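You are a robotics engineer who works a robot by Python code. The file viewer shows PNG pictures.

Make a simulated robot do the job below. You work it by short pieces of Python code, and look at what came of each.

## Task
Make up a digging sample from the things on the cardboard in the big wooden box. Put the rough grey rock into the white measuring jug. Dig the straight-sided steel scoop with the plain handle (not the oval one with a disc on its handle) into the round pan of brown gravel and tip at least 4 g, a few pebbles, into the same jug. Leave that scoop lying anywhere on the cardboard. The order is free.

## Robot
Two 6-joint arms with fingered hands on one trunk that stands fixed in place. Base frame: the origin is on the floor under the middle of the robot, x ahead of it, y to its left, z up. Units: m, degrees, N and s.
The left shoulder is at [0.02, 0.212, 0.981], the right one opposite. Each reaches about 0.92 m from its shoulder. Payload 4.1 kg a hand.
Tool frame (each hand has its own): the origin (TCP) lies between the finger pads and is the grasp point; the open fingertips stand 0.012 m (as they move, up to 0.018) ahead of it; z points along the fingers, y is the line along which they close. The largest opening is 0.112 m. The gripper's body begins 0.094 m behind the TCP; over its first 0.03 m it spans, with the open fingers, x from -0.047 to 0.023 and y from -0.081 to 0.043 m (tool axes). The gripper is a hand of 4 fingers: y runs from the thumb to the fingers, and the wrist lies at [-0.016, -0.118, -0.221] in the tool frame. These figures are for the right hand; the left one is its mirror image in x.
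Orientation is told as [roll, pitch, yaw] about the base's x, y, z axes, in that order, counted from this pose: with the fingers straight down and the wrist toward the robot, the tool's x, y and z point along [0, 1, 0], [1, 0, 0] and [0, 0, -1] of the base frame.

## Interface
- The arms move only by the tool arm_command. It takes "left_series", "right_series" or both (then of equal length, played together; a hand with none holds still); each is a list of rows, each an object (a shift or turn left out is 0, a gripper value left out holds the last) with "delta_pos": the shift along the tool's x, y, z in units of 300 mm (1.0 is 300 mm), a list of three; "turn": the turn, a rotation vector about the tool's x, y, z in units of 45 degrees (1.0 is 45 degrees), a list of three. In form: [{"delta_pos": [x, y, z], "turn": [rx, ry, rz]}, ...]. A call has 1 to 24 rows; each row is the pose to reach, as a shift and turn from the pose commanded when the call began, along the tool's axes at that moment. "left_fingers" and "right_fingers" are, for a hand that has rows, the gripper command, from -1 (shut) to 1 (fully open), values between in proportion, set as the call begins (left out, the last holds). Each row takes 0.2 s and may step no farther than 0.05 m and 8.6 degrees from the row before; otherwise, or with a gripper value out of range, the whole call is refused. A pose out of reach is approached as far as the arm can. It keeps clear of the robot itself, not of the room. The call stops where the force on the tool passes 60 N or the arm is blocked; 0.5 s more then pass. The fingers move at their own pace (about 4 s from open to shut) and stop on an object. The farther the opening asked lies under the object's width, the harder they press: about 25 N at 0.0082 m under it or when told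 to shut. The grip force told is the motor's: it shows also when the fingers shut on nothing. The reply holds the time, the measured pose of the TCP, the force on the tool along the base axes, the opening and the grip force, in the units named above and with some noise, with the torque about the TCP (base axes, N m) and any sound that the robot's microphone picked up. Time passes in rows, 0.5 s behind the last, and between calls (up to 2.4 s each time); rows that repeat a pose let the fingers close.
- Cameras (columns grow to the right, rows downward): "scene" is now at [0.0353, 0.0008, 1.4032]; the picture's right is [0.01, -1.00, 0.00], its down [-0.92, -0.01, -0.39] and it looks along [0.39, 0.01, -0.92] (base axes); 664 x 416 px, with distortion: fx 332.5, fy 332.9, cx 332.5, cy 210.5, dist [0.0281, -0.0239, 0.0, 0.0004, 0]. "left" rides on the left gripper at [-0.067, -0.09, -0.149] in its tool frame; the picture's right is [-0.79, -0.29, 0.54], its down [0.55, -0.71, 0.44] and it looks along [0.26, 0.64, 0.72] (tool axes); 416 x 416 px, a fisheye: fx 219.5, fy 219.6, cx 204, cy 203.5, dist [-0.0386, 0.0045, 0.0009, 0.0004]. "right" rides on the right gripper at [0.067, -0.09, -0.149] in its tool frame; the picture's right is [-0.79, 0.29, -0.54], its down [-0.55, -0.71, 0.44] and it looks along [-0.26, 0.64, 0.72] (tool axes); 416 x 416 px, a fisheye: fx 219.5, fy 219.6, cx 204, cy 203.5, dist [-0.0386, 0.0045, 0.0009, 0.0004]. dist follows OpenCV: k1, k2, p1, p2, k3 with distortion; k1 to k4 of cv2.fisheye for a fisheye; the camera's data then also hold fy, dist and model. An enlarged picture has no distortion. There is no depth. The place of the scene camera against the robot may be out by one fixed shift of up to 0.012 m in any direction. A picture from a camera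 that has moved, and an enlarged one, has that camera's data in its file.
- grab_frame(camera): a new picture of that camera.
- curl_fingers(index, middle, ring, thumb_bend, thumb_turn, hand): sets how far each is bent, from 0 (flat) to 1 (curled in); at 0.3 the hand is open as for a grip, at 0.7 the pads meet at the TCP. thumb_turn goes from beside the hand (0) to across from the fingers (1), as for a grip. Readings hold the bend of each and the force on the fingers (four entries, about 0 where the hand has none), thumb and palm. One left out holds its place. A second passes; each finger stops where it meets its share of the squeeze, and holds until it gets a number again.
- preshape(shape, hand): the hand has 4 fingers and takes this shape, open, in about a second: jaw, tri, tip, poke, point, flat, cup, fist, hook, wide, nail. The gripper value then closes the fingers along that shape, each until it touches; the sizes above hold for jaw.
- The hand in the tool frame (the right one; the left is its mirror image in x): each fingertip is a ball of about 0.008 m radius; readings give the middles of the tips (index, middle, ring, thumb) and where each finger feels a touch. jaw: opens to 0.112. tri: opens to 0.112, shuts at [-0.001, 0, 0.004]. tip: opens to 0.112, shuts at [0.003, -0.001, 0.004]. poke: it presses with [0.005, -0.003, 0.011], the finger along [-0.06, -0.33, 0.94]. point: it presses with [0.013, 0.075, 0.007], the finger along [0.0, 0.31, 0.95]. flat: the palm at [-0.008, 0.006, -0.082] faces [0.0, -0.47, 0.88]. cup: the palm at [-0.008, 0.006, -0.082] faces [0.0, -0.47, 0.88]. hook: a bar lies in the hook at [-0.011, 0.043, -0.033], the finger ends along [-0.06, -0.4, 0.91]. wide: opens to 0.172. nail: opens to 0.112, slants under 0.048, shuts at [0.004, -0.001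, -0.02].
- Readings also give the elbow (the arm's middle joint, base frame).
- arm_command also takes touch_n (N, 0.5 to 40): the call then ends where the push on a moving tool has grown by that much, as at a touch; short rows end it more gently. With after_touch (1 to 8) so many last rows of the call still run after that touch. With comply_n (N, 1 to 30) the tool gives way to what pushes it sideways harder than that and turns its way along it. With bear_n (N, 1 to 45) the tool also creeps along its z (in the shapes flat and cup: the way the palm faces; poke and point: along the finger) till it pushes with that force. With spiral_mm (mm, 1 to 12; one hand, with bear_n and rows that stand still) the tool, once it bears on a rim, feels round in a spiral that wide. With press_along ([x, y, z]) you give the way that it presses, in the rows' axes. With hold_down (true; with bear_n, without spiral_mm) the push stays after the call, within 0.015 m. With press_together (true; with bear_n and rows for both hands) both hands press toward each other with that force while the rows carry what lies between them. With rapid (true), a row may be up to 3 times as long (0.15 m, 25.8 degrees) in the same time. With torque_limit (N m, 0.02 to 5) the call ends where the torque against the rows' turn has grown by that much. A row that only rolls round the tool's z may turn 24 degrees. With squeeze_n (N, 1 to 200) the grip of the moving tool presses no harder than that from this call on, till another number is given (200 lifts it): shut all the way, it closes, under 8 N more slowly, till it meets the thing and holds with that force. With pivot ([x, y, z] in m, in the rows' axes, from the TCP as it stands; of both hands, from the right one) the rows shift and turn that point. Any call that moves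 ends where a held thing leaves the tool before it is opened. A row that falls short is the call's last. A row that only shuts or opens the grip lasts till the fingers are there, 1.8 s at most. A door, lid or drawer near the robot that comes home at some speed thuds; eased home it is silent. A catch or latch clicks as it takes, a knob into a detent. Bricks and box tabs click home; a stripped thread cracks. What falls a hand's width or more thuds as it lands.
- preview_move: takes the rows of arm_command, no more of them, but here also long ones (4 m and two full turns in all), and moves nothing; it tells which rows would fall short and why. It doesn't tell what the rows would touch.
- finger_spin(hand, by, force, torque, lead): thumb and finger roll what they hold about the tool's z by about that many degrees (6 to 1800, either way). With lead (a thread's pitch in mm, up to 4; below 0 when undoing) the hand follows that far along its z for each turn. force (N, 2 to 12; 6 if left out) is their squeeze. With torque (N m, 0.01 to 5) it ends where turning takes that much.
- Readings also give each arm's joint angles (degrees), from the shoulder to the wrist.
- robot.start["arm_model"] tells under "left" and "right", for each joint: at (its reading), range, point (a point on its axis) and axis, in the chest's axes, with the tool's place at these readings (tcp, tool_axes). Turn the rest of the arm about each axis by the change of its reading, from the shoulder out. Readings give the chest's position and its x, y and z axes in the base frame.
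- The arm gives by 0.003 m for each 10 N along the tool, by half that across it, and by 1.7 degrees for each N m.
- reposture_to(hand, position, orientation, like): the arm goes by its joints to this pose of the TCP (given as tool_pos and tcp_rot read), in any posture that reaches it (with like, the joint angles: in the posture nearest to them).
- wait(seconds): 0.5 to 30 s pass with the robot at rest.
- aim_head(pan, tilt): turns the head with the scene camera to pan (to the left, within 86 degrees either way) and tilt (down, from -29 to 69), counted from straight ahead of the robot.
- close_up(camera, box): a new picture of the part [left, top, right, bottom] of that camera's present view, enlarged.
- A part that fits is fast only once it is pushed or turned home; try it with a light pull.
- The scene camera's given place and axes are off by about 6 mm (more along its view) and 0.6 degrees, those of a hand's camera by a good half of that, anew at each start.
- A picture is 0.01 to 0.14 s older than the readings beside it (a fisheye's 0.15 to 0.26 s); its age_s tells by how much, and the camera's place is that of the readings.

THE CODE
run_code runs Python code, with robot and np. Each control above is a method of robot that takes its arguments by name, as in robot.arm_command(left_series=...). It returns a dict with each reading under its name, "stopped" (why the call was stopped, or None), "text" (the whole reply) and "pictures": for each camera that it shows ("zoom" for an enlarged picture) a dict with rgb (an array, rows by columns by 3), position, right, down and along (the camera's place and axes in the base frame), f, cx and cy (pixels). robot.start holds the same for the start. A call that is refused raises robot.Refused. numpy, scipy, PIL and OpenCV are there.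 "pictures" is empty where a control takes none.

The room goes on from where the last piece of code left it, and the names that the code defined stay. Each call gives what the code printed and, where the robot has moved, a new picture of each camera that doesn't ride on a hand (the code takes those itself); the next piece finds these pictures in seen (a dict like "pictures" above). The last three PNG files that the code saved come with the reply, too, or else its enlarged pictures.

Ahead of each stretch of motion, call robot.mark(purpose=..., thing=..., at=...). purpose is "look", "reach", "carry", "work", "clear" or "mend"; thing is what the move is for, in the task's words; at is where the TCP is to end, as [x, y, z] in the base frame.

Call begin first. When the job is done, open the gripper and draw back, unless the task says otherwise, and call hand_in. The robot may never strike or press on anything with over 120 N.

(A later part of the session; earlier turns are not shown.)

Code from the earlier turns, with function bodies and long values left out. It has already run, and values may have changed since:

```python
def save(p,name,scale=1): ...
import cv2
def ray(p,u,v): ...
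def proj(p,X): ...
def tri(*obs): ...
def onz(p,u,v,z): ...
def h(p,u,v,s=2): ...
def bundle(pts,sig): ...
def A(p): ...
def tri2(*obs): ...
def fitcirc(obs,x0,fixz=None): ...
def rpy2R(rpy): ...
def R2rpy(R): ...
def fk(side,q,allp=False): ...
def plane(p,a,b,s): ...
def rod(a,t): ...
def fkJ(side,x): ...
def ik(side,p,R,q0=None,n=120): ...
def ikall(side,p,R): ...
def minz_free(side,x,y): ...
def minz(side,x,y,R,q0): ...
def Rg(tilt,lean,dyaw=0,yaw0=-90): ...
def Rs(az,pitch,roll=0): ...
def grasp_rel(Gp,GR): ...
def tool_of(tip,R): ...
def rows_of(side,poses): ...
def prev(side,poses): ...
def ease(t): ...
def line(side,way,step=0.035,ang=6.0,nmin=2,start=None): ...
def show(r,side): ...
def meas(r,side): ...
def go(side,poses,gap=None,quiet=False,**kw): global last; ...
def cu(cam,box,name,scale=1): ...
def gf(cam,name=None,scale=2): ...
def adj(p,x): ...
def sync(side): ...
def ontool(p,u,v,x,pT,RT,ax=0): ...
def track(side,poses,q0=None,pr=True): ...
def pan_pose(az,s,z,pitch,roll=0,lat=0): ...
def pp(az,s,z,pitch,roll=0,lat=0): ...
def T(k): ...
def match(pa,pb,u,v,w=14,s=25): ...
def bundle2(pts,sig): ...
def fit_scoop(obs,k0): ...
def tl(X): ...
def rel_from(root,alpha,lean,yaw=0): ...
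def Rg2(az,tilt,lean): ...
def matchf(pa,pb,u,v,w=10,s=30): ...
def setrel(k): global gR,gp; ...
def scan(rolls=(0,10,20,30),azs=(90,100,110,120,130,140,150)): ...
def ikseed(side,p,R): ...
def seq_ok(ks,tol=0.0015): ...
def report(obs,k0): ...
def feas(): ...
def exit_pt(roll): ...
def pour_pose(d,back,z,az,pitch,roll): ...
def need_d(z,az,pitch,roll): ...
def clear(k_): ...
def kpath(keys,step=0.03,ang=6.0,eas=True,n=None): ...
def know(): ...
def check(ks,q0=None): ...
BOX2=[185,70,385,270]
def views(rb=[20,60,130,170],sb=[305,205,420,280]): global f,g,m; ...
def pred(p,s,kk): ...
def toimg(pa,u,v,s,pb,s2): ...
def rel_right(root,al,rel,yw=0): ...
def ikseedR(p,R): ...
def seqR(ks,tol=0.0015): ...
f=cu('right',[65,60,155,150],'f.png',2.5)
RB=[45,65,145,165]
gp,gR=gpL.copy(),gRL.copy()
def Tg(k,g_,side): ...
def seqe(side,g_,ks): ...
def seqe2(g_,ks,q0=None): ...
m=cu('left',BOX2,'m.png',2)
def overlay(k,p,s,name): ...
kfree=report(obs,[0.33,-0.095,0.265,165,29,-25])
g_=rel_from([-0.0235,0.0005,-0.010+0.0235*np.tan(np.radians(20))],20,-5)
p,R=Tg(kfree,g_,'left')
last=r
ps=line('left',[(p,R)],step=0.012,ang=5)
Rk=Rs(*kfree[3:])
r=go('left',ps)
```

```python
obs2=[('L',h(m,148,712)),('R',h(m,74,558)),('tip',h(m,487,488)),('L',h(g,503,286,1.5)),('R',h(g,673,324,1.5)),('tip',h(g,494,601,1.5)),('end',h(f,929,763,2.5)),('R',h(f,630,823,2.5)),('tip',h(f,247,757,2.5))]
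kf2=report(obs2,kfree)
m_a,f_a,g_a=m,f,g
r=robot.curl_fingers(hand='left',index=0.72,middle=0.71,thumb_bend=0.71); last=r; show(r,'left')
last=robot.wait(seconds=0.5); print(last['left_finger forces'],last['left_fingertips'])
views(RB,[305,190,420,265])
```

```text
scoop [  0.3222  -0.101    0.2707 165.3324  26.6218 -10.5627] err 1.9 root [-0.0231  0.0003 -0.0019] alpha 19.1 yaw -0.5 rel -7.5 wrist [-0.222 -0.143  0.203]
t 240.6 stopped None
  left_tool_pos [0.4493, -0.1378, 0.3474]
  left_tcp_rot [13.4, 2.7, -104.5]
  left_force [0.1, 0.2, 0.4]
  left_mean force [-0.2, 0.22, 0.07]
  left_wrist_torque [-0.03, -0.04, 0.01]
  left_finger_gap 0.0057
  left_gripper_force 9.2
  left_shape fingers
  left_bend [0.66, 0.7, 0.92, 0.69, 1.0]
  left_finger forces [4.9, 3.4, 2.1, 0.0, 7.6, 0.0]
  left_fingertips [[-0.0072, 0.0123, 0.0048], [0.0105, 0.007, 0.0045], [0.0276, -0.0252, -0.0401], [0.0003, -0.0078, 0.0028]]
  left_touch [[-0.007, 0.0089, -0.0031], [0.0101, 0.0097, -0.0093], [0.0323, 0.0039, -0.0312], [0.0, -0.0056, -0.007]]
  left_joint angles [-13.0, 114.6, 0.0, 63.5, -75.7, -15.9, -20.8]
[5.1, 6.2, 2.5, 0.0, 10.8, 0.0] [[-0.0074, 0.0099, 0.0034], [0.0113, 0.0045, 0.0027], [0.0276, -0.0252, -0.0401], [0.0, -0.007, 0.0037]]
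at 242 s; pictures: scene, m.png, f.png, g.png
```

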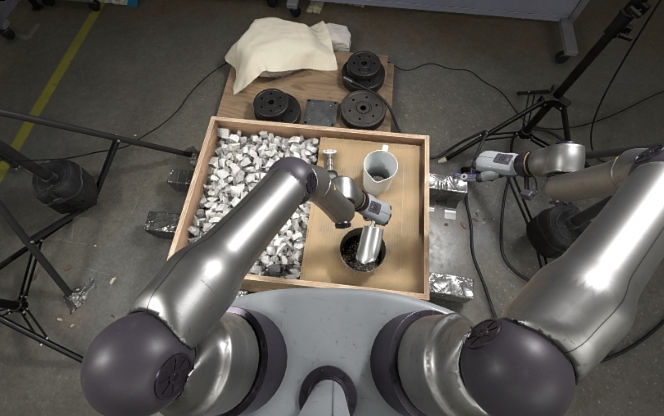

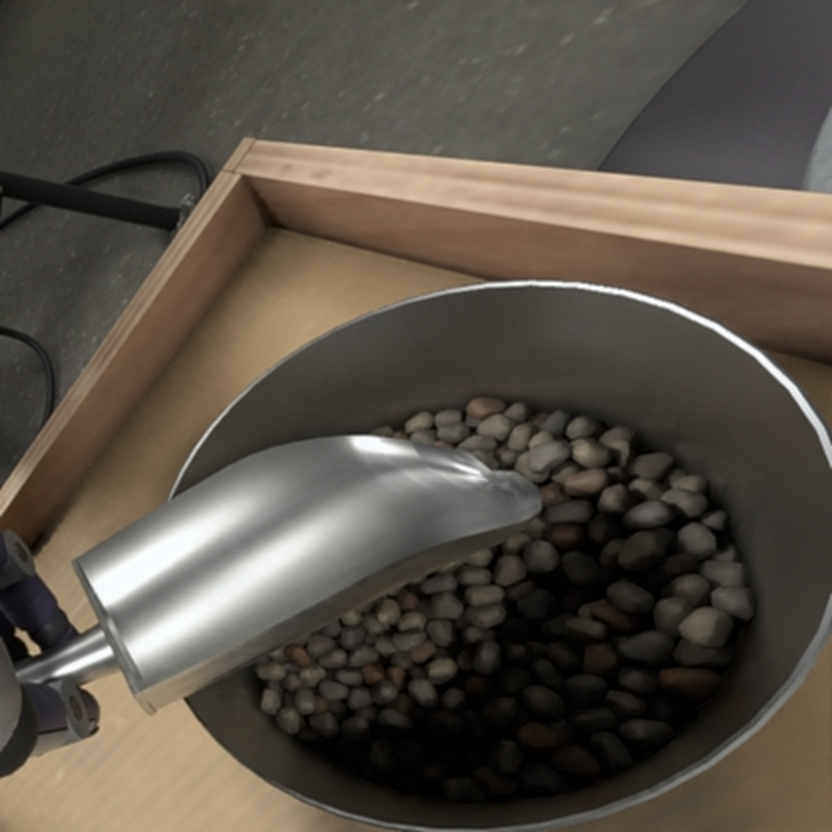

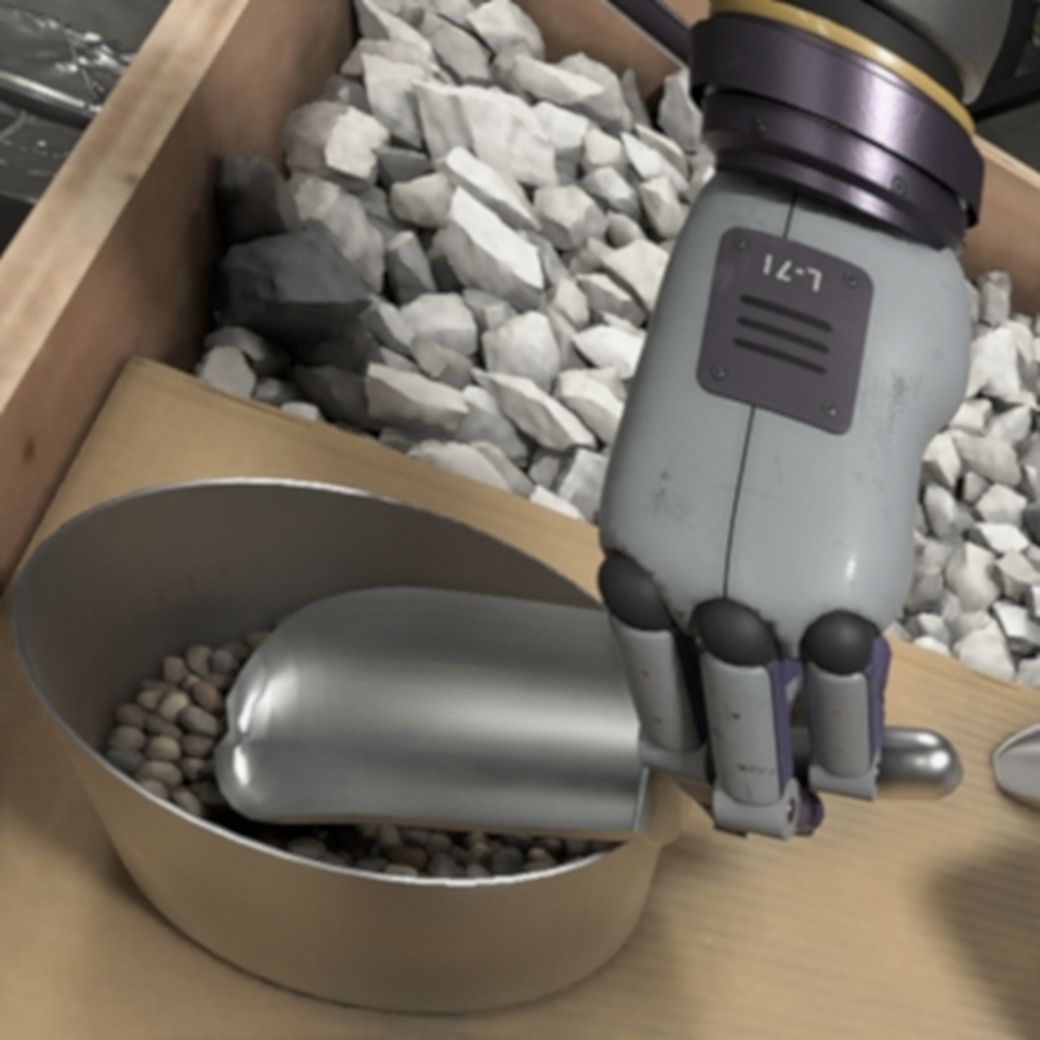

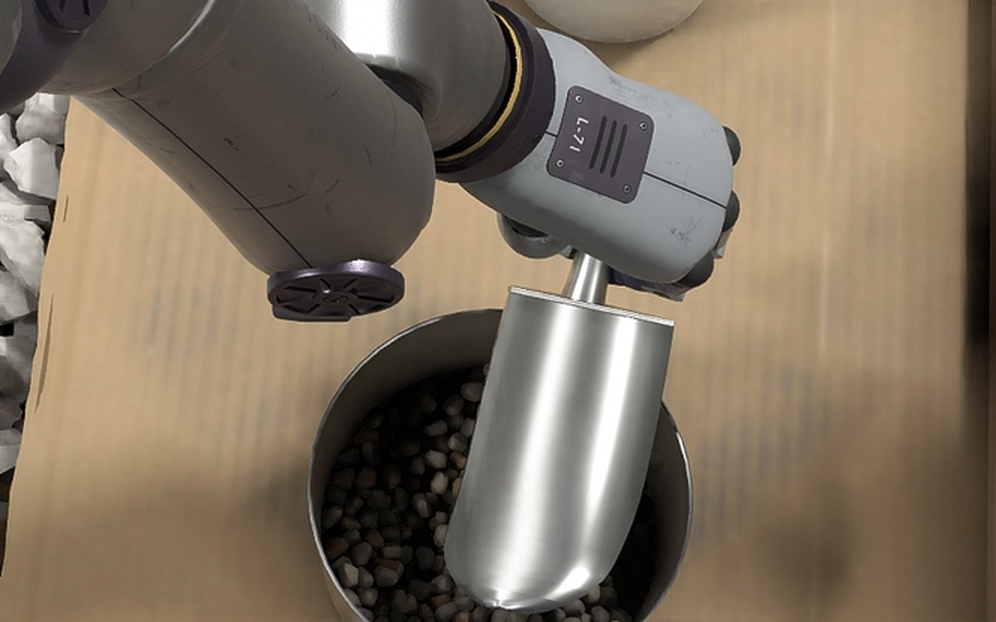

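```python
obs2=[('L',h(m,134,698)),('R',h(m,73,560)),('tip',h(m,495,470)),('L',h(g,510,289,1.5)),('R',h(g,675,323,1.5)),('tip',h(g,497,607,1.5)),('end',h(f,929,762,2.5)),('R',h(f,634,830,2.5)),('tip',h(f,227,734,2.5))]
kcur=report(obs2,kf2); print(clear(kcur))
G=(gp.copy(),gR.copy())
STROKE=[(-0.04,58,.268),(0.0,54,.254),(0.035,46,.252),(0.056,36,.252),(0.062,20,.276),(0.062,5,.32)]
for roll in (-16,-10,-5,0):
    for az in (160,170,180,190):
        es,qs=seqe2(G,[pp(az,s,z,pi,roll) for s,pi,z in STROKE]); print(roll,az,(es*1000).round(),qs[:,1],qs[:,5])
m2=cu('left',BOX2,'m.png',2)
```

```text
scoop [  0.3175  -0.0991   0.2775 166.1053  24.3064 -16.9001] err 1.1 root [-0.0243 -0.0004 -0.0053] alpha 16.5 yaw -0.3 rel -14.1 wrist [-0.215 -0.163  0.185]
[0.0061, 0.0244, 0.0198, 0.2772]
-16 160 [ 0.  0.  0.  0.  1. 34.] [110.8 112.1 111.7 112.7 118.  118. ] [-49.4 -48.6 -41.2 -28.9 -19.2 -30.4]
-16 170 [ 0.  0.  0.  0.  0. 21.] [111.4 113.  112.5 112.8 114.8 118. ] [-54.4 -53.9 -46.4 -33.4 -16.2 -27.5]
-16 180 [0. 0. 0. 0. 0. 7.] [112.3 114.2 113.6 113.3 113.5 118. ] [-59.  -58.4 -51.1 -38.1 -18.4 -24.4]
-16 190 [0. 0. 0. 0. 0. 0.] [113.4 115.6 114.8 114.1 112.9 114.3] [-62.6 -61.6 -54.6 -42.4 -22.1 -16.6]
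-10 160 [ 0.  0.  0.  0.  7. 37.] [110.4 111.6 111.5 112.9 118.  118. ] [-47.8 -46.8 -40.4 -30.1 -24.8 -33. ]
-10 170 [ 0.  0.  0.  0.  0. 23.] [110.8 112.4 112.1 112.7 115.9 118. ] [-53.6 -53.1 -46.5 -35.  -21.8 -30.3]
-10 180 [0. 0. 0. 0. 0. 8.] [111.6 113.5 113.1 113.1 113.8 118. ] [-59.5 -59.2 -52.5 -40.6 -23.4 -27.6]
-10 190 [0. 0. 0. 0. 0. 0.] [112.7 115.  114.5 113.9 112.9 114.8] [-64.8 -64.2 -57.8 -46.3 -27.7 -22.3]
-5 160 [ 0.  0.  0.  0. 13. 41.] [110.5 111.6 111.7 113.7 118.  118. ] [-46.4 -45.2 -39.6 -31.3 -29.  -35.5]
-5 170 [ 0.  0.  0.  0.  0. 26.] [110.5 112.1 112.  113.1 117.9 118. ] [-52.3 -51.8 -45.8 -35.9 -27.4 -33. ]
-5 180 [ 0.  0.  0.  0.  0. 11.] [111.1 113.1 112.9 113.2 114.7 118. ] [-59.  -58.7 -52.7 -41.9 -27.2 -30.8]
-5 190 [0. 0. 0. 0. 0. 0.] [112.2 114.6 114.3 114.  113.4 115.8] [-65.5 -65.2 -59.3 -48.4 -31.5 -27.4]
0 160 [ 0.  0.  0.  0. 21. 46.] [111.1 112.2 112.5 115.4 118.  118. ] [-45.3 -44.  -39.2 -33.6 -33.  -38.1]
0 170 [ 0.  0.  0.  0.  7. 31.] [110.5 112.1 112.3 113.9 118.  118. ] [-50.8 -50.1 -44.9 -36.8 -31.6 -35.9]
0 180 [ 0.  0.  0.  0.  0. 15.] [110.8 112.8 112.9 113.7 116.2 118. ] [-57.7 -57.4 -52.  -42.6 -31.2 -34.1]
0 190 [0. 0. 0. 0. 0. 0.] [111.8 114.2 114.2 114.3 114.3 117.6] [-65.1 -65.  -59.6 -49.6 -34.8 -32.8]
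at 245 s; pictures: m.png
```

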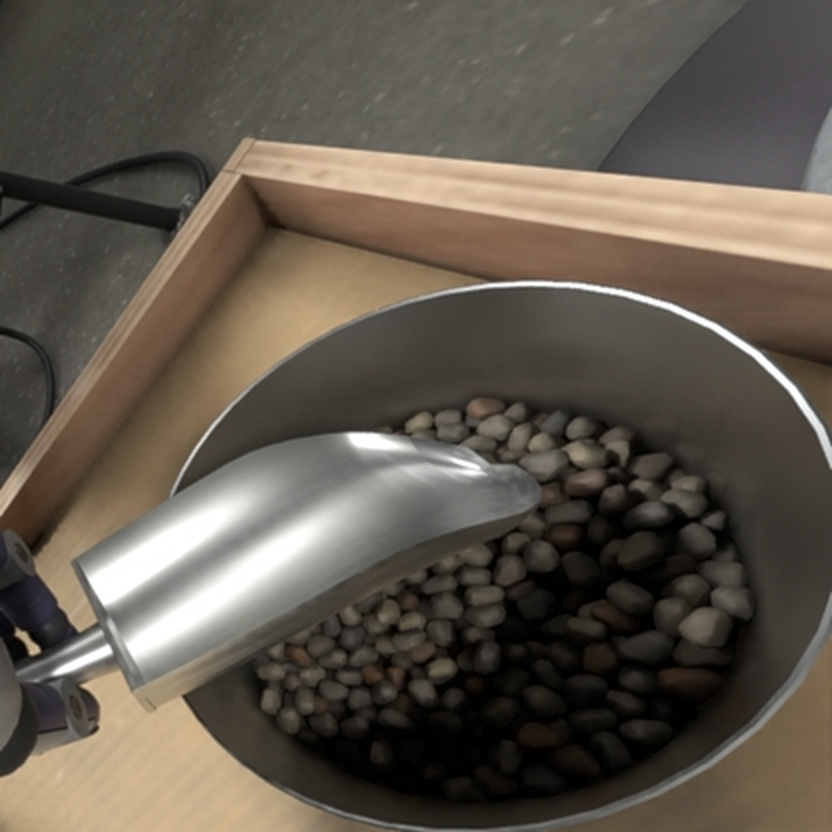

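```python
kcur[5]-=3; setrel(kcur); sync('left'); k0=know()
kA=pp(171,0.004,0.283,42,-12); kB=pp(177,-0.040,0.276,62,-4)
ks=kpath([k0,kA,kB],step=0.02,ang=4.5)
q=check(ks)
robot.mark(purpose='work',thing='straight-sided steel scoop, into the pan of brown gravel',at=[float(v) for v in T(kB)[0]])
r=go('left',[T(k_) for k_ in ks])
views(RB,[305,190,420,280])
```

```text
[ 0.322 -0.099  0.279] [167.  27. -19.] [-13.9 112.9  67.2 -63.  -18.6 -33.8] 0.0 [0.0106, 0.0305, 0.0264, 0.2787]
[ 0.328 -0.098  0.281] [168.  31. -17.] [-14.3 110.8  71.9 -51.8 -23.2 -46.4] 0.0 [0.0169, 0.0393, 0.0352, 0.2808]
[ 0.336 -0.098  0.282] [169.  35. -15.] [-14.  109.1  76.7 -44.1 -29.2 -56.8] 0.0 [0.0225, 0.0495, 0.0448, 0.2822]
[ 0.346 -0.097  0.283] [170.  40. -13.] [-13.1 107.9  81.1 -39.6 -36.1 -65.2] 0.0 [0.0259, 0.0597, 0.0539, 0.2829]
[ 0.356 -0.097  0.283] [172.  45. -11.] [-12.  107.4  84.7 -37.2 -43.  -72.2] 0.0 [0.0268, 0.0688, 0.0616, 0.2828]
[ 0.367 -0.098  0.282] [174.  51.  -8.] [-10.8 107.6  87.2 -36.2 -49.3 -78.1] 0.0 [0.0248, 0.076, 0.0673, 0.2817]
[ 0.378 -0.099  0.28 ] [175.  55.  -7.] [ -9.6 108.4  88.7 -36.1 -54.7 -83. ] 0.0 [0.0208, 0.081, 0.071, 0.2799]
[ 0.387 -0.099  0.278] [176.  59.  -5.] [ -8.6 109.3  89.2 -36.4 -58.8 -87. ] 0.0 [0.0161, 0.084, 0.073, 0.2778]
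[ 0.393 -0.1    0.276] [177.  62.  -4.] [ -7.9 110.2  89.3 -36.8 -61.5 -89.7] 0.0 [0.0122, 0.0855, 0.0737, 0.276]
t 246.9 stopped None
  left_tool_pos [0.4569, -0.1062, 0.4162]
  left_tcp_rot [52.0, -4.9, -105.7]
  left_force [0.1, 0.8, -1.1]
  left_wrist_torque [0.02, -0.04, 0.01]
  left_finger_gap 0.0021
  left_gripper_force 11.0
  left_shape fingers
  left_bend [0.69, 0.72, 0.92, 0.7, 1.0]
  left_finger forces [5.1, 5.0, 1.6, 0.1, 9.6, 0.0]
  left_fingertips [[-0.0067, 0.0086, 0.0044], [0.0107, 0.0039, 0.0035], [0.0276, -0.0252, -0.0401], [-0.0002, -0.0057, 0.0031]]
  left_touch [[-0.0079, 0.0089, -0.0073], [0.0096, 0.0085, -0.0104], [0.0312, 0.0037, -0.031], [0.0001, -0.005, -0.01]]
  left_joint angles [-8.0, 110.0, 0.0, 90.0, -36.3, -62.2, -90.0]
  left joints allow a turn about the tool's z of [60.0, -30.0]
  cmd [ 0.4585 -0.1072  0.4155] [  51.9   -4.8 -106. ]
at 248 s; pictures: scene, m.png, f.png, g.png
```

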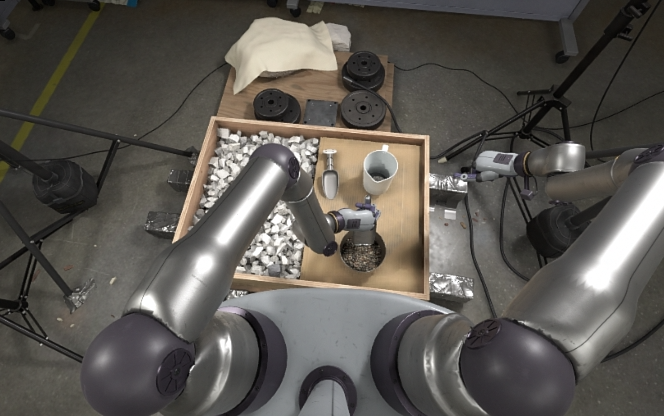

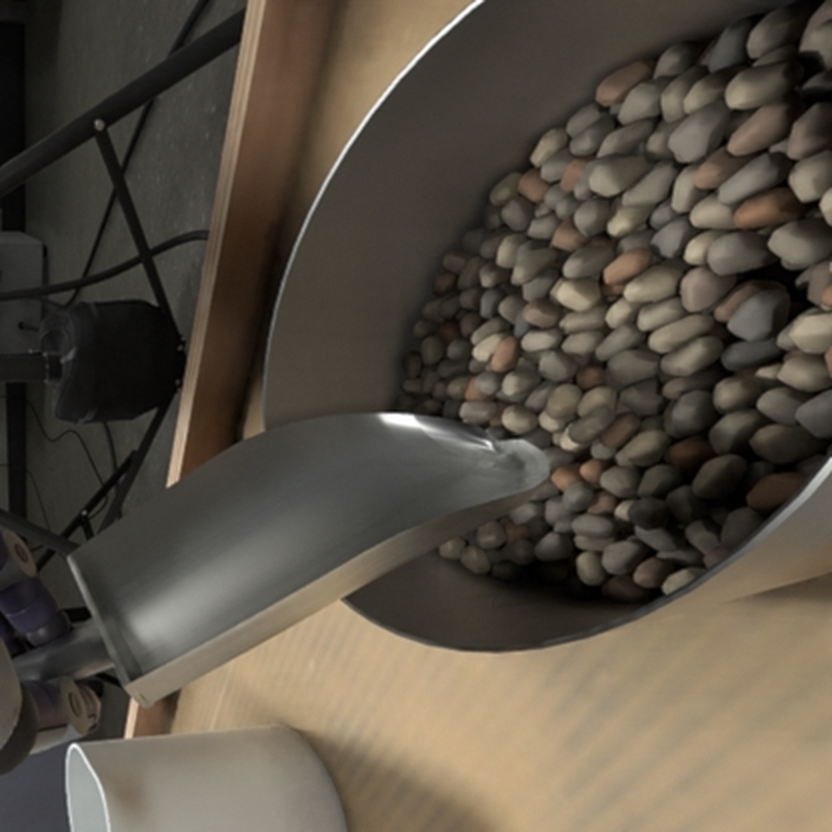

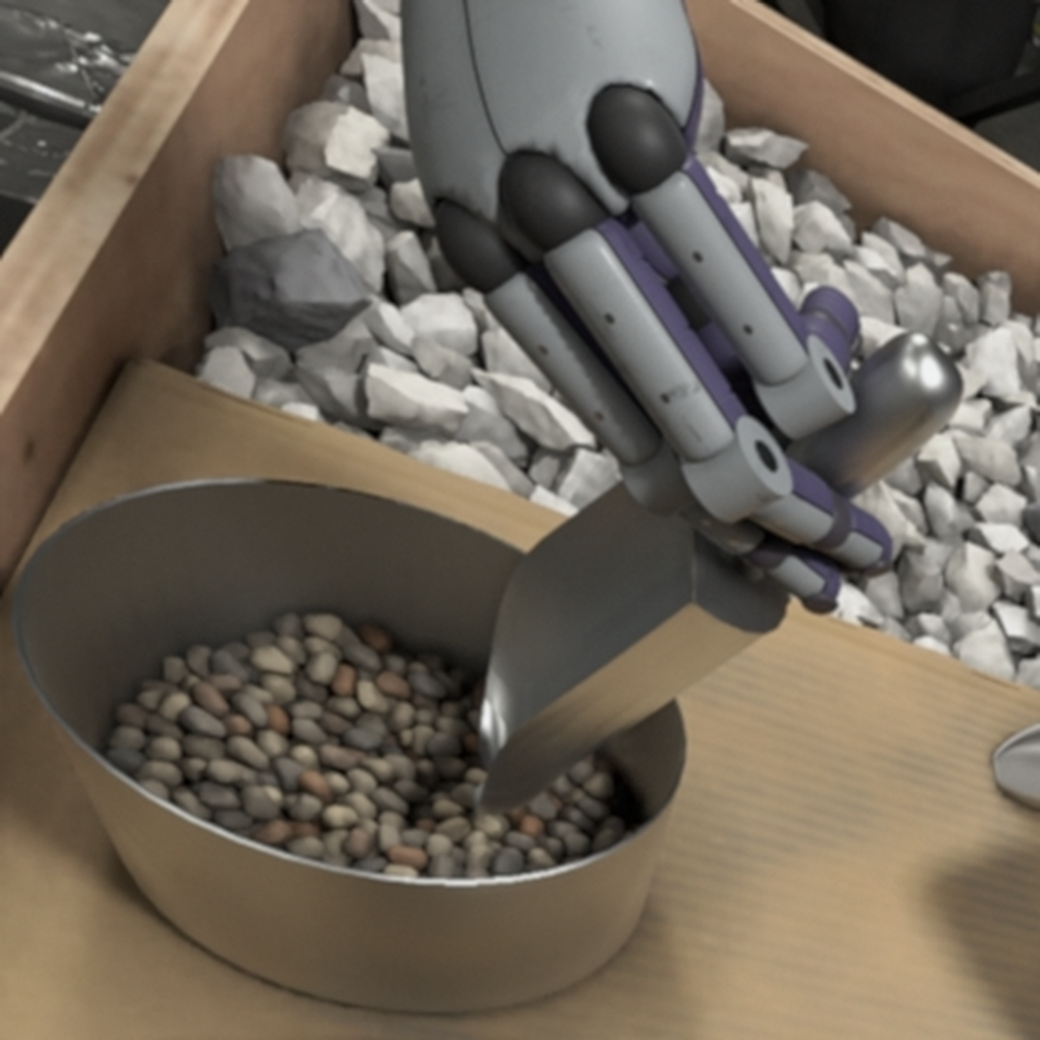

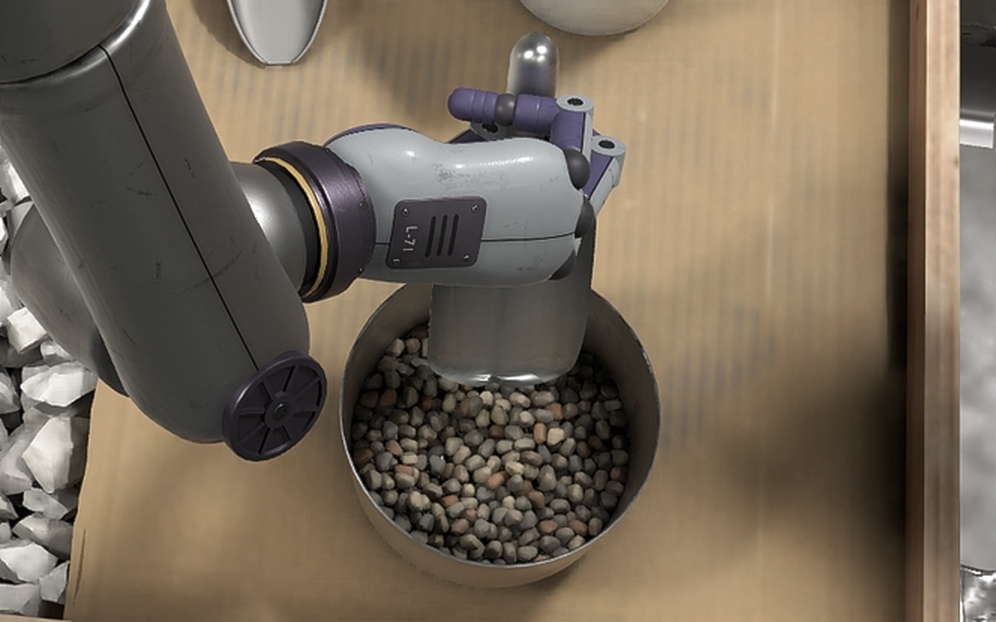

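```python
obs2=[('L',h(m,124,686)),('R',h(m,68,556)),('tip',h(m,500,441)),('tip',h(g,497,385,1.5)),('end',h(g,533,57,1.5)),('end',h(f,916,378,2.5)),('R',h(f,692,603,2.5)),('tip',h(f,484,770,2.5))]
kcur=report(obs2,know()); print(clear(kcur))
def ortho(p,z,xs,ys):
    X,Y=np.meshgrid(xs,ys,indexing='ij'); uv=proj(A(p),np.stack([X.ravel(),Y.ravel(),np.full(X.size,z)],1)).astype(np.float32)
    return cv2.remap(p['rgb'].astype(np.float32),uv[:,0].reshape(X.shape),uv[:,1].reshape(X.shape),cv2.INTER_LINEAR)
def hmap(pics):
    xs=np.arange(0.28,0.43,0.001); ys=np.arange(-0.173,-0.023,0.001); zs=np.arange(0.243,0.296,0.001); sc=[]
    for z in zs:
        I=[]
        for p in pics:
            o=np.log(ortho(p,z,xs,ys)+15); ft=np.stack([o.mean(2),4*(o[...,0]-o[...,1]),2*(o[...,0]-o[...,2])],2)
            ft=cv2.GaussianBlur(ft,(0,0),1.0)-cv2.GaussianBlur(ft,(0,0),6); I.append(ft)
        B=lambda a:cv2.GaussianBlur(a.sum(2),(0,0),6)
        sc.append(sum(B(I[i]*I[j])/np.sqrt(B(I[i]**2)*B(I[j]**2)+1e-9) for i in range(len(I)) for j in range(i)))
    sc=np.array(sc); return xs,ys,zs[sc.argmax(0)],sc.max(0)
xs,ys,H,S=hmap([m,f,g])
print('     ',(ys[35:125:10]*1000).round().astype(int))
for i in range(10,115,8): print(round(xs[i],3),(H[i,35:125:10]*1000).round().astype(int),S[i,35:125:10].round(1))
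m2=cu('left',BOX2,'m.png',2)
```

```text
scoop [  0.3816  -0.0984   0.2821 177.4898  58.6904  -3.342 ] err 0.8 root [-0.0243  0.0004 -0.0092] alpha 13.2 yaw -0.9 rel -16.7 wrist [-0.204 -0.17   0.179]
[0.0224, 0.0859, 0.0764, 0.2821]
      [-138 -128 -118 -108  -98  -88  -78  -68  -58]
0.29 [256 250 266 266 247 244 243 281 281] [0.7 0.8 0.6 0.7 0.5 0.4 0.2 0.4 0.8]
0.298 [255 246 266 266 249 250 275 283 283] [0.4 0.6 0.5 1.  0.6 0.8 0.6 0.8 1.1]
0.306 [284 251 295 267 286 275 275 283 282] [0.5 0.4 0.5 0.8 0.6 1.  0.9 0.7 0.8]
0.314 [285 263 263 266 268 274 272 265 282] [0.5 0.5 0.5 0.6 0.6 0.7 0.7 0.3 0.2]
0.322 [265 265 264 265 267 265 266 266 251] [0.6 0.9 0.9 1.  1.1 0.8 1.  0.8 0.2]
0.33 [265 266 267 267 266 263 263 265 274] [0.6 0.8 0.9 1.2 1.2 0.8 1.  0.8 0.5]
0.338 [295 268 267 267 265 263 262 264 271] [0.4 0.5 0.9 1.3 1.  0.9 1.1 0.8 0.7]
0.346 [268 267 267 267 262 262 262 261 265] [0.8 0.9 1.1 1.  1.1 1.2 1.3 0.8 0.6]
0.354 [267 266 266 262 262 262 261 261 263] [1.2 1.5 1.2 1.1 1.4 1.1 1.3 0.9 0.8]
0.362 [265 265 266 261 262 262 261 267 272] [0.9 1.2 1.2 1.  1.4 1.  0.9 0.8 0.7]
0.37 [264 264 266 262 262 294 262 266 272] [0.7 0.9 1.2 0.8 1.2 1.3 0.9 0.8 0.8]
0.378 [264 295 267 295 295 295 295 295 271] [0.4 1.1 1.1 1.  1.5 1.7 1.2 0.4 0.6]
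0.386 [295 267 267 295 295 294 295 251 270] [0.3 0.8 0.9 0.9 1.2 1.2 1.  0.5 0.7]
0.394 [295 266 261 251 245 295 295 267 269] [0.1 0.6 0.7 0.6 0.3 0.4 0.5 0.6 0.7]
at 250 s; pictures: m.png
```

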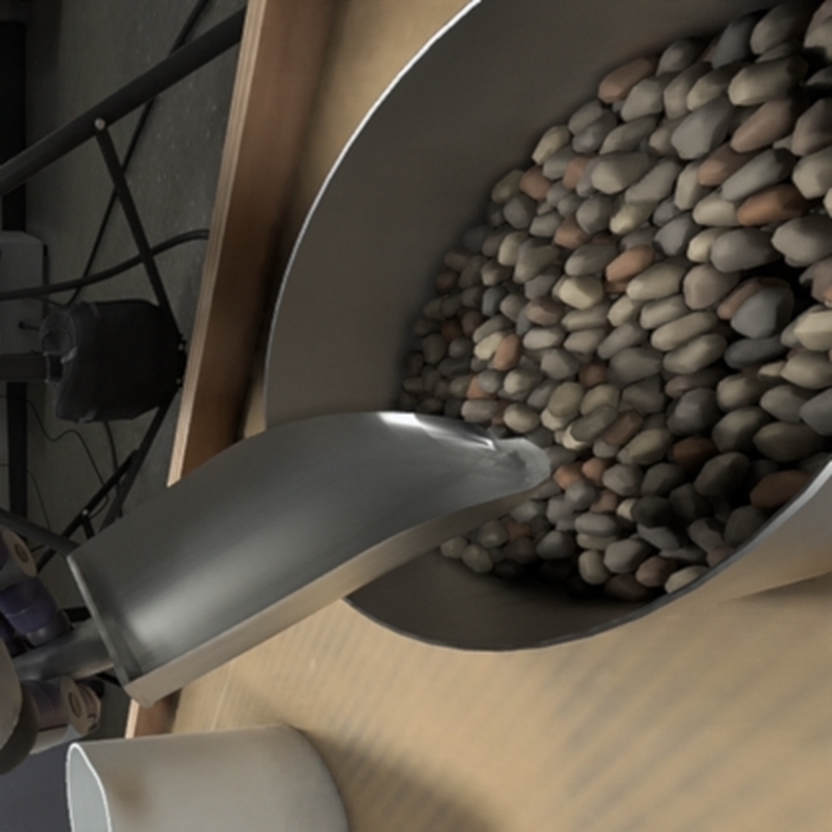

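```python
sync('left'); k0=know()
K=[k0,pp(176,-0.032,0.269,62,-3),pp(175,-0.022,0.260,62,-3),pp(175,0.0,0.254,60,-3),pp(175,0.024,0.252,55,-3)]
ks=kpath(K,step=0.005,ang=2,eas=False)
q=check(ks)
robot.mark(purpose='work',thing='straight-sided steel scoop, dig into the brown gravel',at=[float(v) for v in T(K[-1])[0]])
r=go('left',[T(k_) for k_ in ks],touch_n=6.0)
print(know().round(4))
views(RB,[305,190,420,280])
```

```text
[ 0.384 -0.099  0.277] [177.  60.  -3.] [ -7.3 111.2  88.9 -37.4 -63.  -91.6] 0.0 [0.0191, 0.0827, 0.0727, 0.2769]
[ 0.385 -0.1    0.272] [176.  62.  -3.] [ -6.8 112.2  88.1 -38.4 -63.5 -92.9] 0.0 [0.0172, 0.0791, 0.069, 0.2722]
[ 0.385 -0.1    0.268] [176.  62.  -3.] [ -6.3 112.8  87.2 -39.3 -63.3 -93.1] 0.0 [0.0157, 0.0754, 0.0652, 0.2681]
[ 0.382 -0.1    0.264] [175.  62.  -3.] [ -5.9 113.4  86.7 -40.  -63.  -93.2] 0.0 [0.0164, 0.071, 0.0614, 0.2644]
[ 0.378 -0.1    0.261] [175.  62.  -3.] [ -5.6 113.9  86.6 -40.4 -63.1 -93.7] 0.0 [0.0191, 0.0669, 0.0585, 0.2612]
[ 0.373 -0.1    0.259] [175.  62.  -3.] [ -5.5 114.3  86.8 -40.4 -63.4 -94.1] 0.0 [0.0218, 0.0641, 0.0568, 0.2591]
[ 0.369 -0.099  0.257] [175.  62.  -3.] [ -5.4 114.5  87.  -40.3 -63.6 -94.2] 0.0 [0.0247, 0.0617, 0.0556, 0.2574]
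[ 0.364 -0.099  0.256] [175.  61.  -3.] [ -5.4 114.7  87.3 -40.2 -63.6 -94.2] 0.0 [0.0276, 0.0595, 0.0548, 0.256]
[ 0.359 -0.099  0.255] [175.  61.  -3.] [ -5.4 114.8  87.5 -40.1 -63.6 -94. ] 0.0 [0.0306, 0.0577, 0.0545, 0.2549]
[ 0.354 -0.098  0.254] [175.  60.  -3.] [ -5.4 114.9  87.8 -40.  -63.4 -93.8] 0.0 [0.0335, 0.0563, 0.0545, 0.2541]
[ 0.349 -0.098  0.253] [175.  59.  -3.] [ -5.4 114.9  88.1 -39.9 -63.2 -93.5] 0.0 [0.0363, 0.0551, 0.0548, 0.2535]
[ 0.344 -0.097  0.253] [175.  59.  -3.] [ -5.4 114.9  88.3 -39.9 -62.8 -92.9] 0.0 [0.0382, 0.0539, 0.055, 0.2529]
[ 0.34  -0.097  0.252] [175.  57.  -3.] [ -5.4 114.8  88.4 -39.9 -62.2 -92.1] 0.0 [0.0365, 0.0526, 0.0551, 0.2524]
[ 0.335 -0.096  0.252] [175.  56.  -3.] [ -5.5 114.7  88.5 -40.  -61.4 -91. ] 0.0 [0.0346, 0.0513, 0.0552, 0.2521]
[ 0.33  -0.096  0.252] [175.  55.  -3.] [ -5.5 114.5  88.5 -40.1 -60.5 -89.9] 0.0 [0.0323, 0.0501, 0.0554, 0.252]
t 254.4 stopped stopped in row 15 (left hand): the force on the tool changed by as much as was asked; the commanded pose now lies on the row's line, as far along as the tool got
  left_tool_pos [0.4146, -0.1078, 0.3819]
  left_tcp_rot [49.1, -5.7, -108.6]
  left_force [1.9, -1.2, 1.2]
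  left_wrist_torque [-0.02, -0.09, 0.03]
  left_finger_gap 0.0026
  left_gripper_force 6.8
  left_shape fingers
  left_bend [0.7, 0.71, 0.91, 0.67, 1.0]
  left_finger forces [4.3, 0.1, 2.9, 0.1, 6.5, 0.0]
  left_fingertips [[-0.007, 0.0079, 0.0037], [0.0105, 0.0058, 0.0033], [0.0274, -0.0239, -0.0374], [0.0013, -0.0084, 0.0008]]
  left_touch [[-0.0084, 0.0072, -0.0073], None, [0.0323, 0.0001, -0.03], [-0.0009, -0.0057, -0.0084]]
  left_joint angles [-5.6, 114.3, 0.0, 88.5, -40.3, -60.6, -90.3]
  left joints allow a turn about the tool's z of [70.0, -10.0]
  stopped in row 15 (left hand) the force on the tool changed by as much as was asked; the commanded pose now lies on the row's line, as far along as the tool got
  cmd [ 0.4146 -0.1078  0.3819] [  49.1   -5.7 -108.6]
[  0.333   -0.0954   0.2519 174.511   55.6965  -3.1171]
at 255 s; pictures: scene, m.png, f.png, g.png
```

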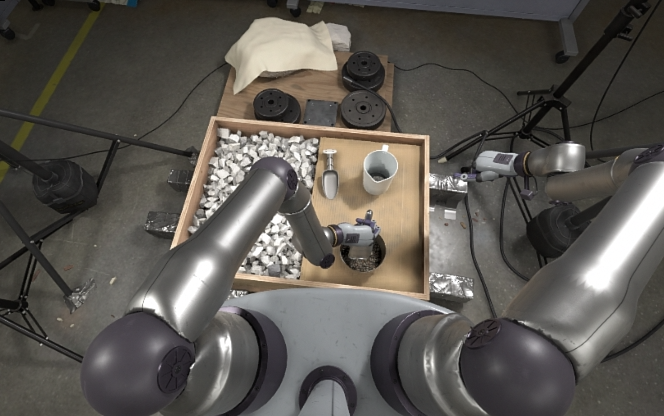

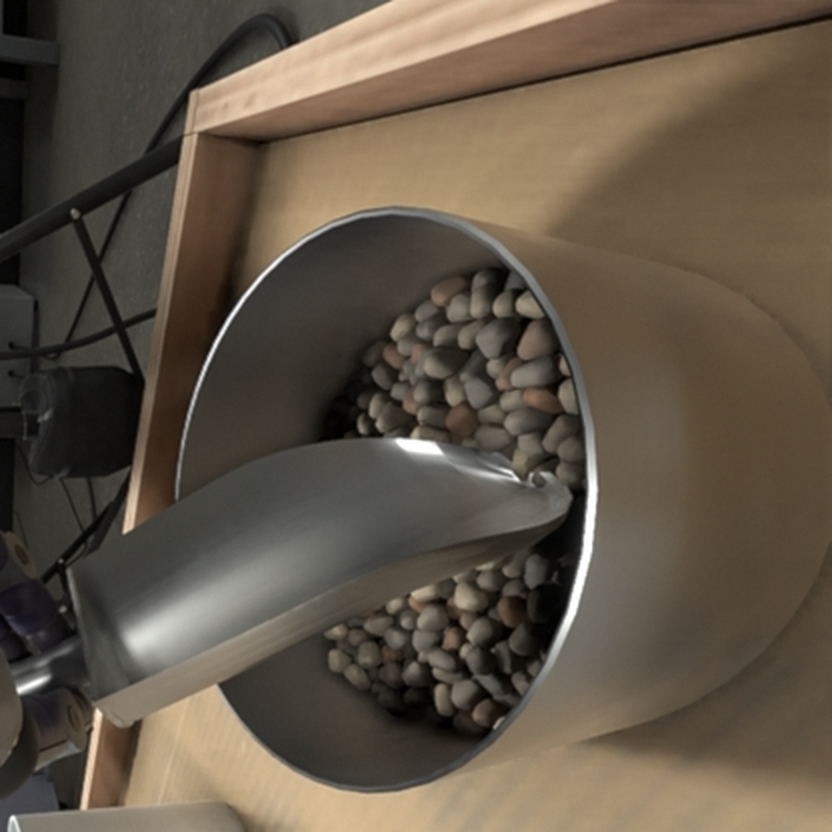

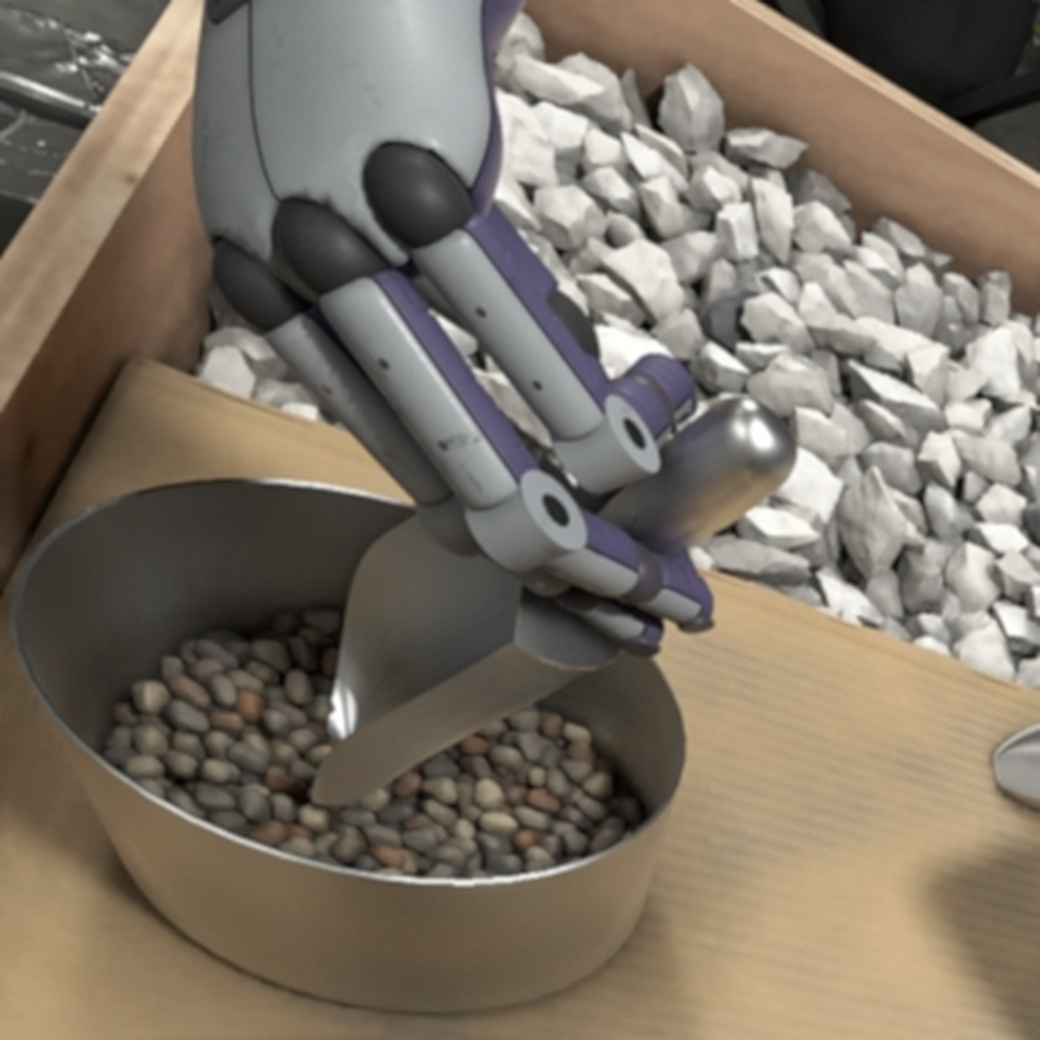

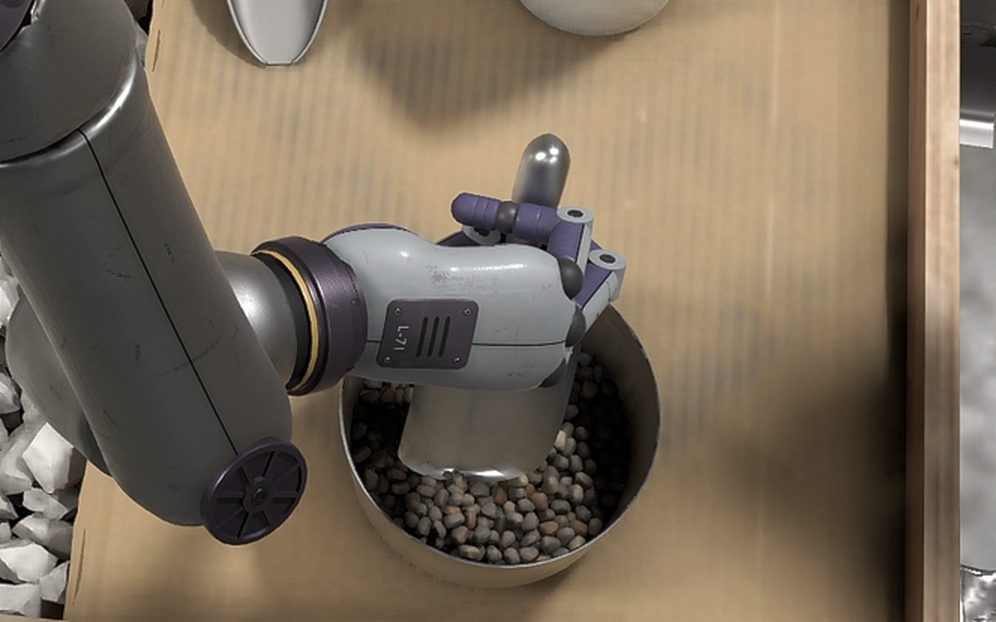

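```python
obs2=[('L',h(m,94,703)),('R',h(m,69,568)),('tip',h(m,526,479)),('tip',h(g,455,474,1.5)),('end',h(g,546,158,1.5)),('end',h(f,751,440,2.5)),('R',h(f,514,643,2.5))]
kcur=report(obs2,know()); print(clear(kcur))
z1=cu('left',[292,160,342,210],'z1.png',2)
z2=cu('scene',[345,235,377,260],'z2.png',1.8)
z3=cu('right',[60,115,105,160],'z3.png',2)
```

```text
scoop [  0.3411  -0.0805   0.2571 164.8874  56.2327 -15.3206] err 0.9 root [-0.0174 -0.0022 -0.0101] alpha 12.6 yaw 5.0 rel -21.6 wrist [-0.185 -0.185  0.165]
[0.0278, 0.0508, 0.0571, 0.2571]
at 259 s; pictures: z1.png, z2.png, z3.png
```

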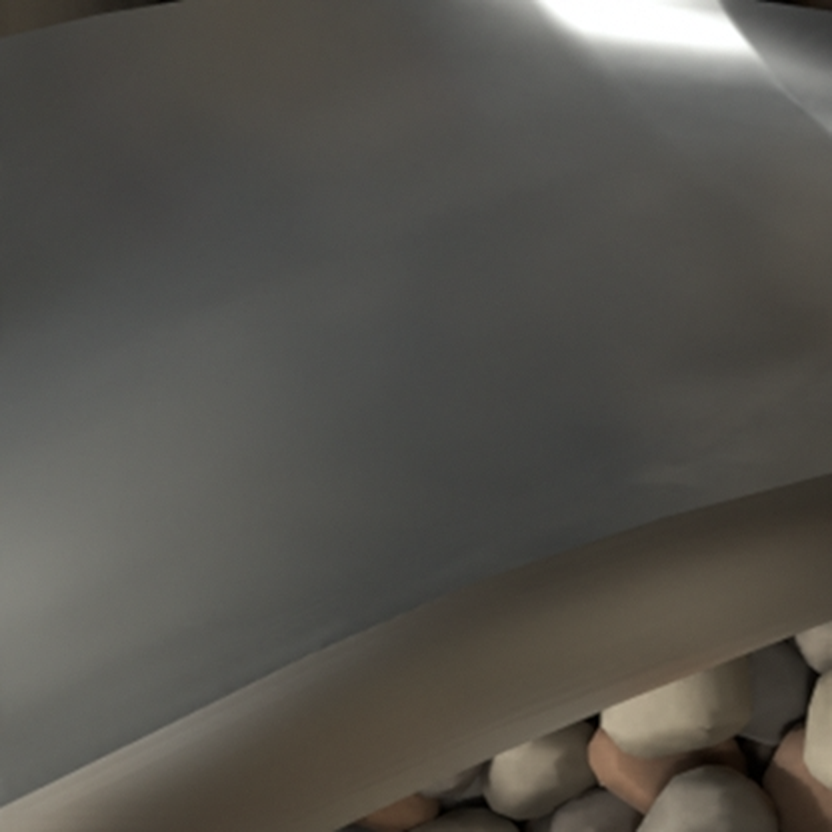

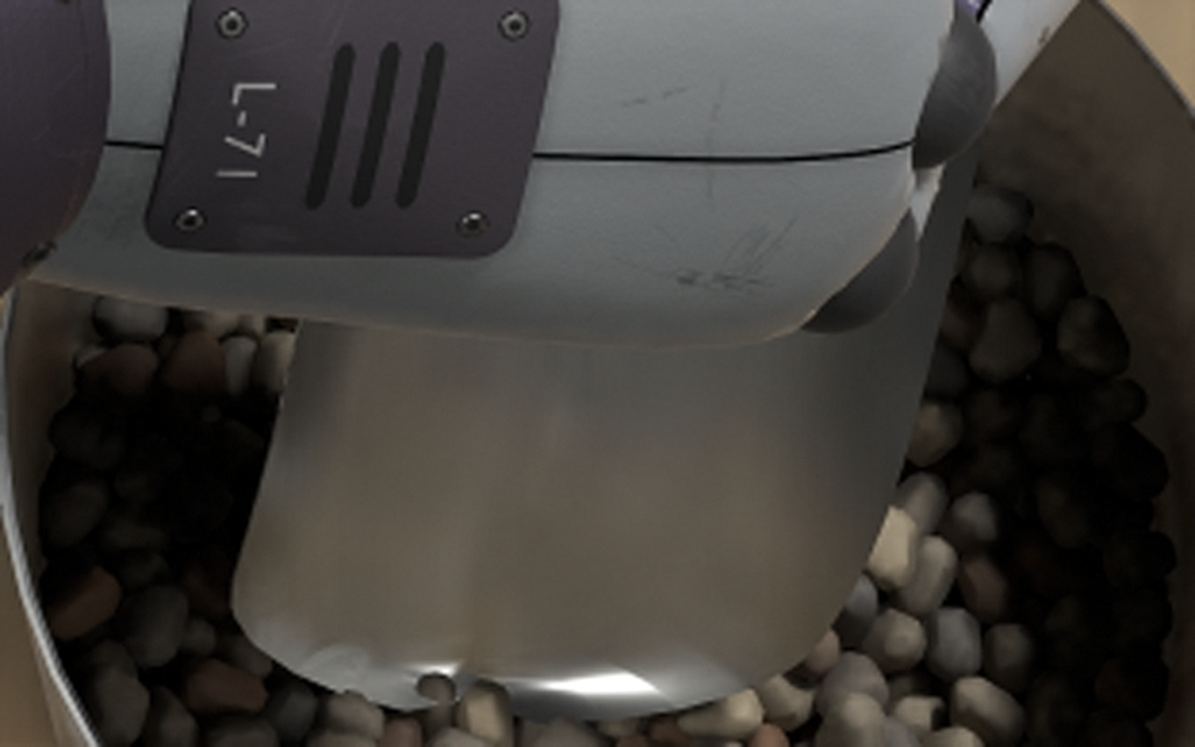

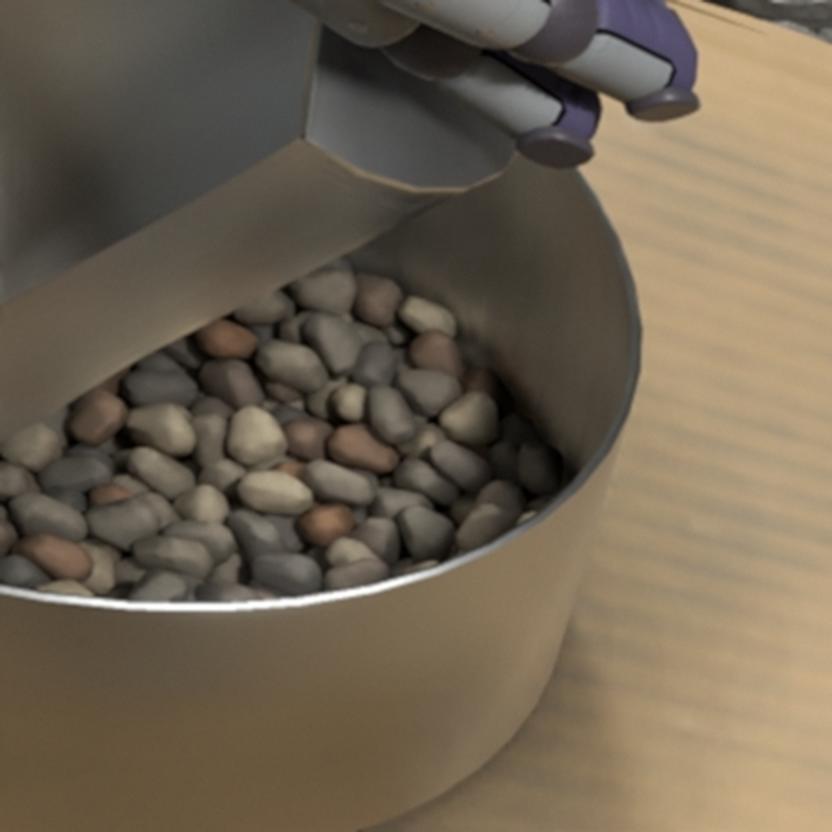

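```python
sync('left'); k0=know()
K=[k0,[0.326,-0.083,0.2565,170,51,-9],[0.308,-0.085,0.256,173,44,-6]]
ks=kpath(K,step=0.005,ang=2,eas=False)
q=check(ks)
r=go('left',[T(k_) for k_ in ks],touch_n=7.0)
print(know().round(4))
views(RB,[305,190,420,280])
```

```text
[ 0.337 -0.081  0.257] [167.  55. -13.] [ -4.1 114.4  87.9 -42.7 -59.4 -88.2] 0.0 [0.0269, 0.0493, 0.056, 0.2569]
[ 0.332 -0.082  0.257] [168.  53. -11.] [ -3.1 114.4  87.4 -44.7 -58.3 -85.8] 0.0 [0.0257, 0.0477, 0.0549, 0.2567]
[ 0.327 -0.083  0.257] [170.  51.  -9.] [ -2.3 114.4  86.8 -46.3 -57.2 -83.4] 0.0 [0.0244, 0.046, 0.0538, 0.2565]
[ 0.323 -0.083  0.256] [171.  50.  -8.] [ -1.8 114.4  86.2 -47.6 -56.1 -81. ] 0.0 [0.0228, 0.044, 0.0525, 0.2564]
[ 0.318 -0.084  0.256] [172.  48.  -7.] [ -1.3 114.5  85.5 -48.9 -54.9 -78.5] 0.0 [0.0209, 0.042, 0.0512, 0.2562]
[ 0.313 -0.085  0.256] [172.  46.  -6.] [ -0.9 114.6  84.8 -50.  -53.6 -75.9] 0.0 [0.0186, 0.0398, 0.0499, 0.2561]
[ 0.308 -0.085  0.256] [173.  44.  -6.] [ -0.7 114.7  84.  -51.  -52.3 -73.2] 0.0 [0.0162, 0.0372, 0.0486, 0.256]
t 263.2 stopped None
  left_tool_pos [0.4096, -0.1039, 0.3626]
  left_tcp_rot [37.8, -13.3, -105.6]
  left_force [1.6, -1.3, 0.1]
  left_wrist_torque [-0.07, -0.09, 0.01]
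  left_finger_gap 0.0022
  left_gripper_force 6.7
  left_shape fingers
  left_bend [0.71, 0.71, 0.91, 0.67, 1.0]
  left_finger forces [3.6, 1.0, 3.8, 0.1, 4.0, 0.1]
  left_fingertips [[-0.0073, 0.0069, 0.0027], [0.0104, 0.0044, 0.004], [0.0274, -0.0239, -0.0374], [-0.0011, -0.0088, 0.0011]]
  left_touch [[-0.0072, 0.0071, -0.008], [0.0127, 0.0089, -0.0102], [0.0322, 0.0047, -0.0309], [-0.0024, -0.0084, -0.0098]]
  left_joint angles [-0.6, 114.6, 0.0, 84.1, -51.0, -52.7, -73.4]
  left joints allow a turn about the tool's z of [80.0, -10.0]
  cmd [ 0.4085 -0.1038  0.3622] [  37.5  -13.  -105.8]
[  0.308  -0.085   0.256 173.     44.     -6.   ]
at 264 s; pictures: scene, m.png, f.png, g.png
```

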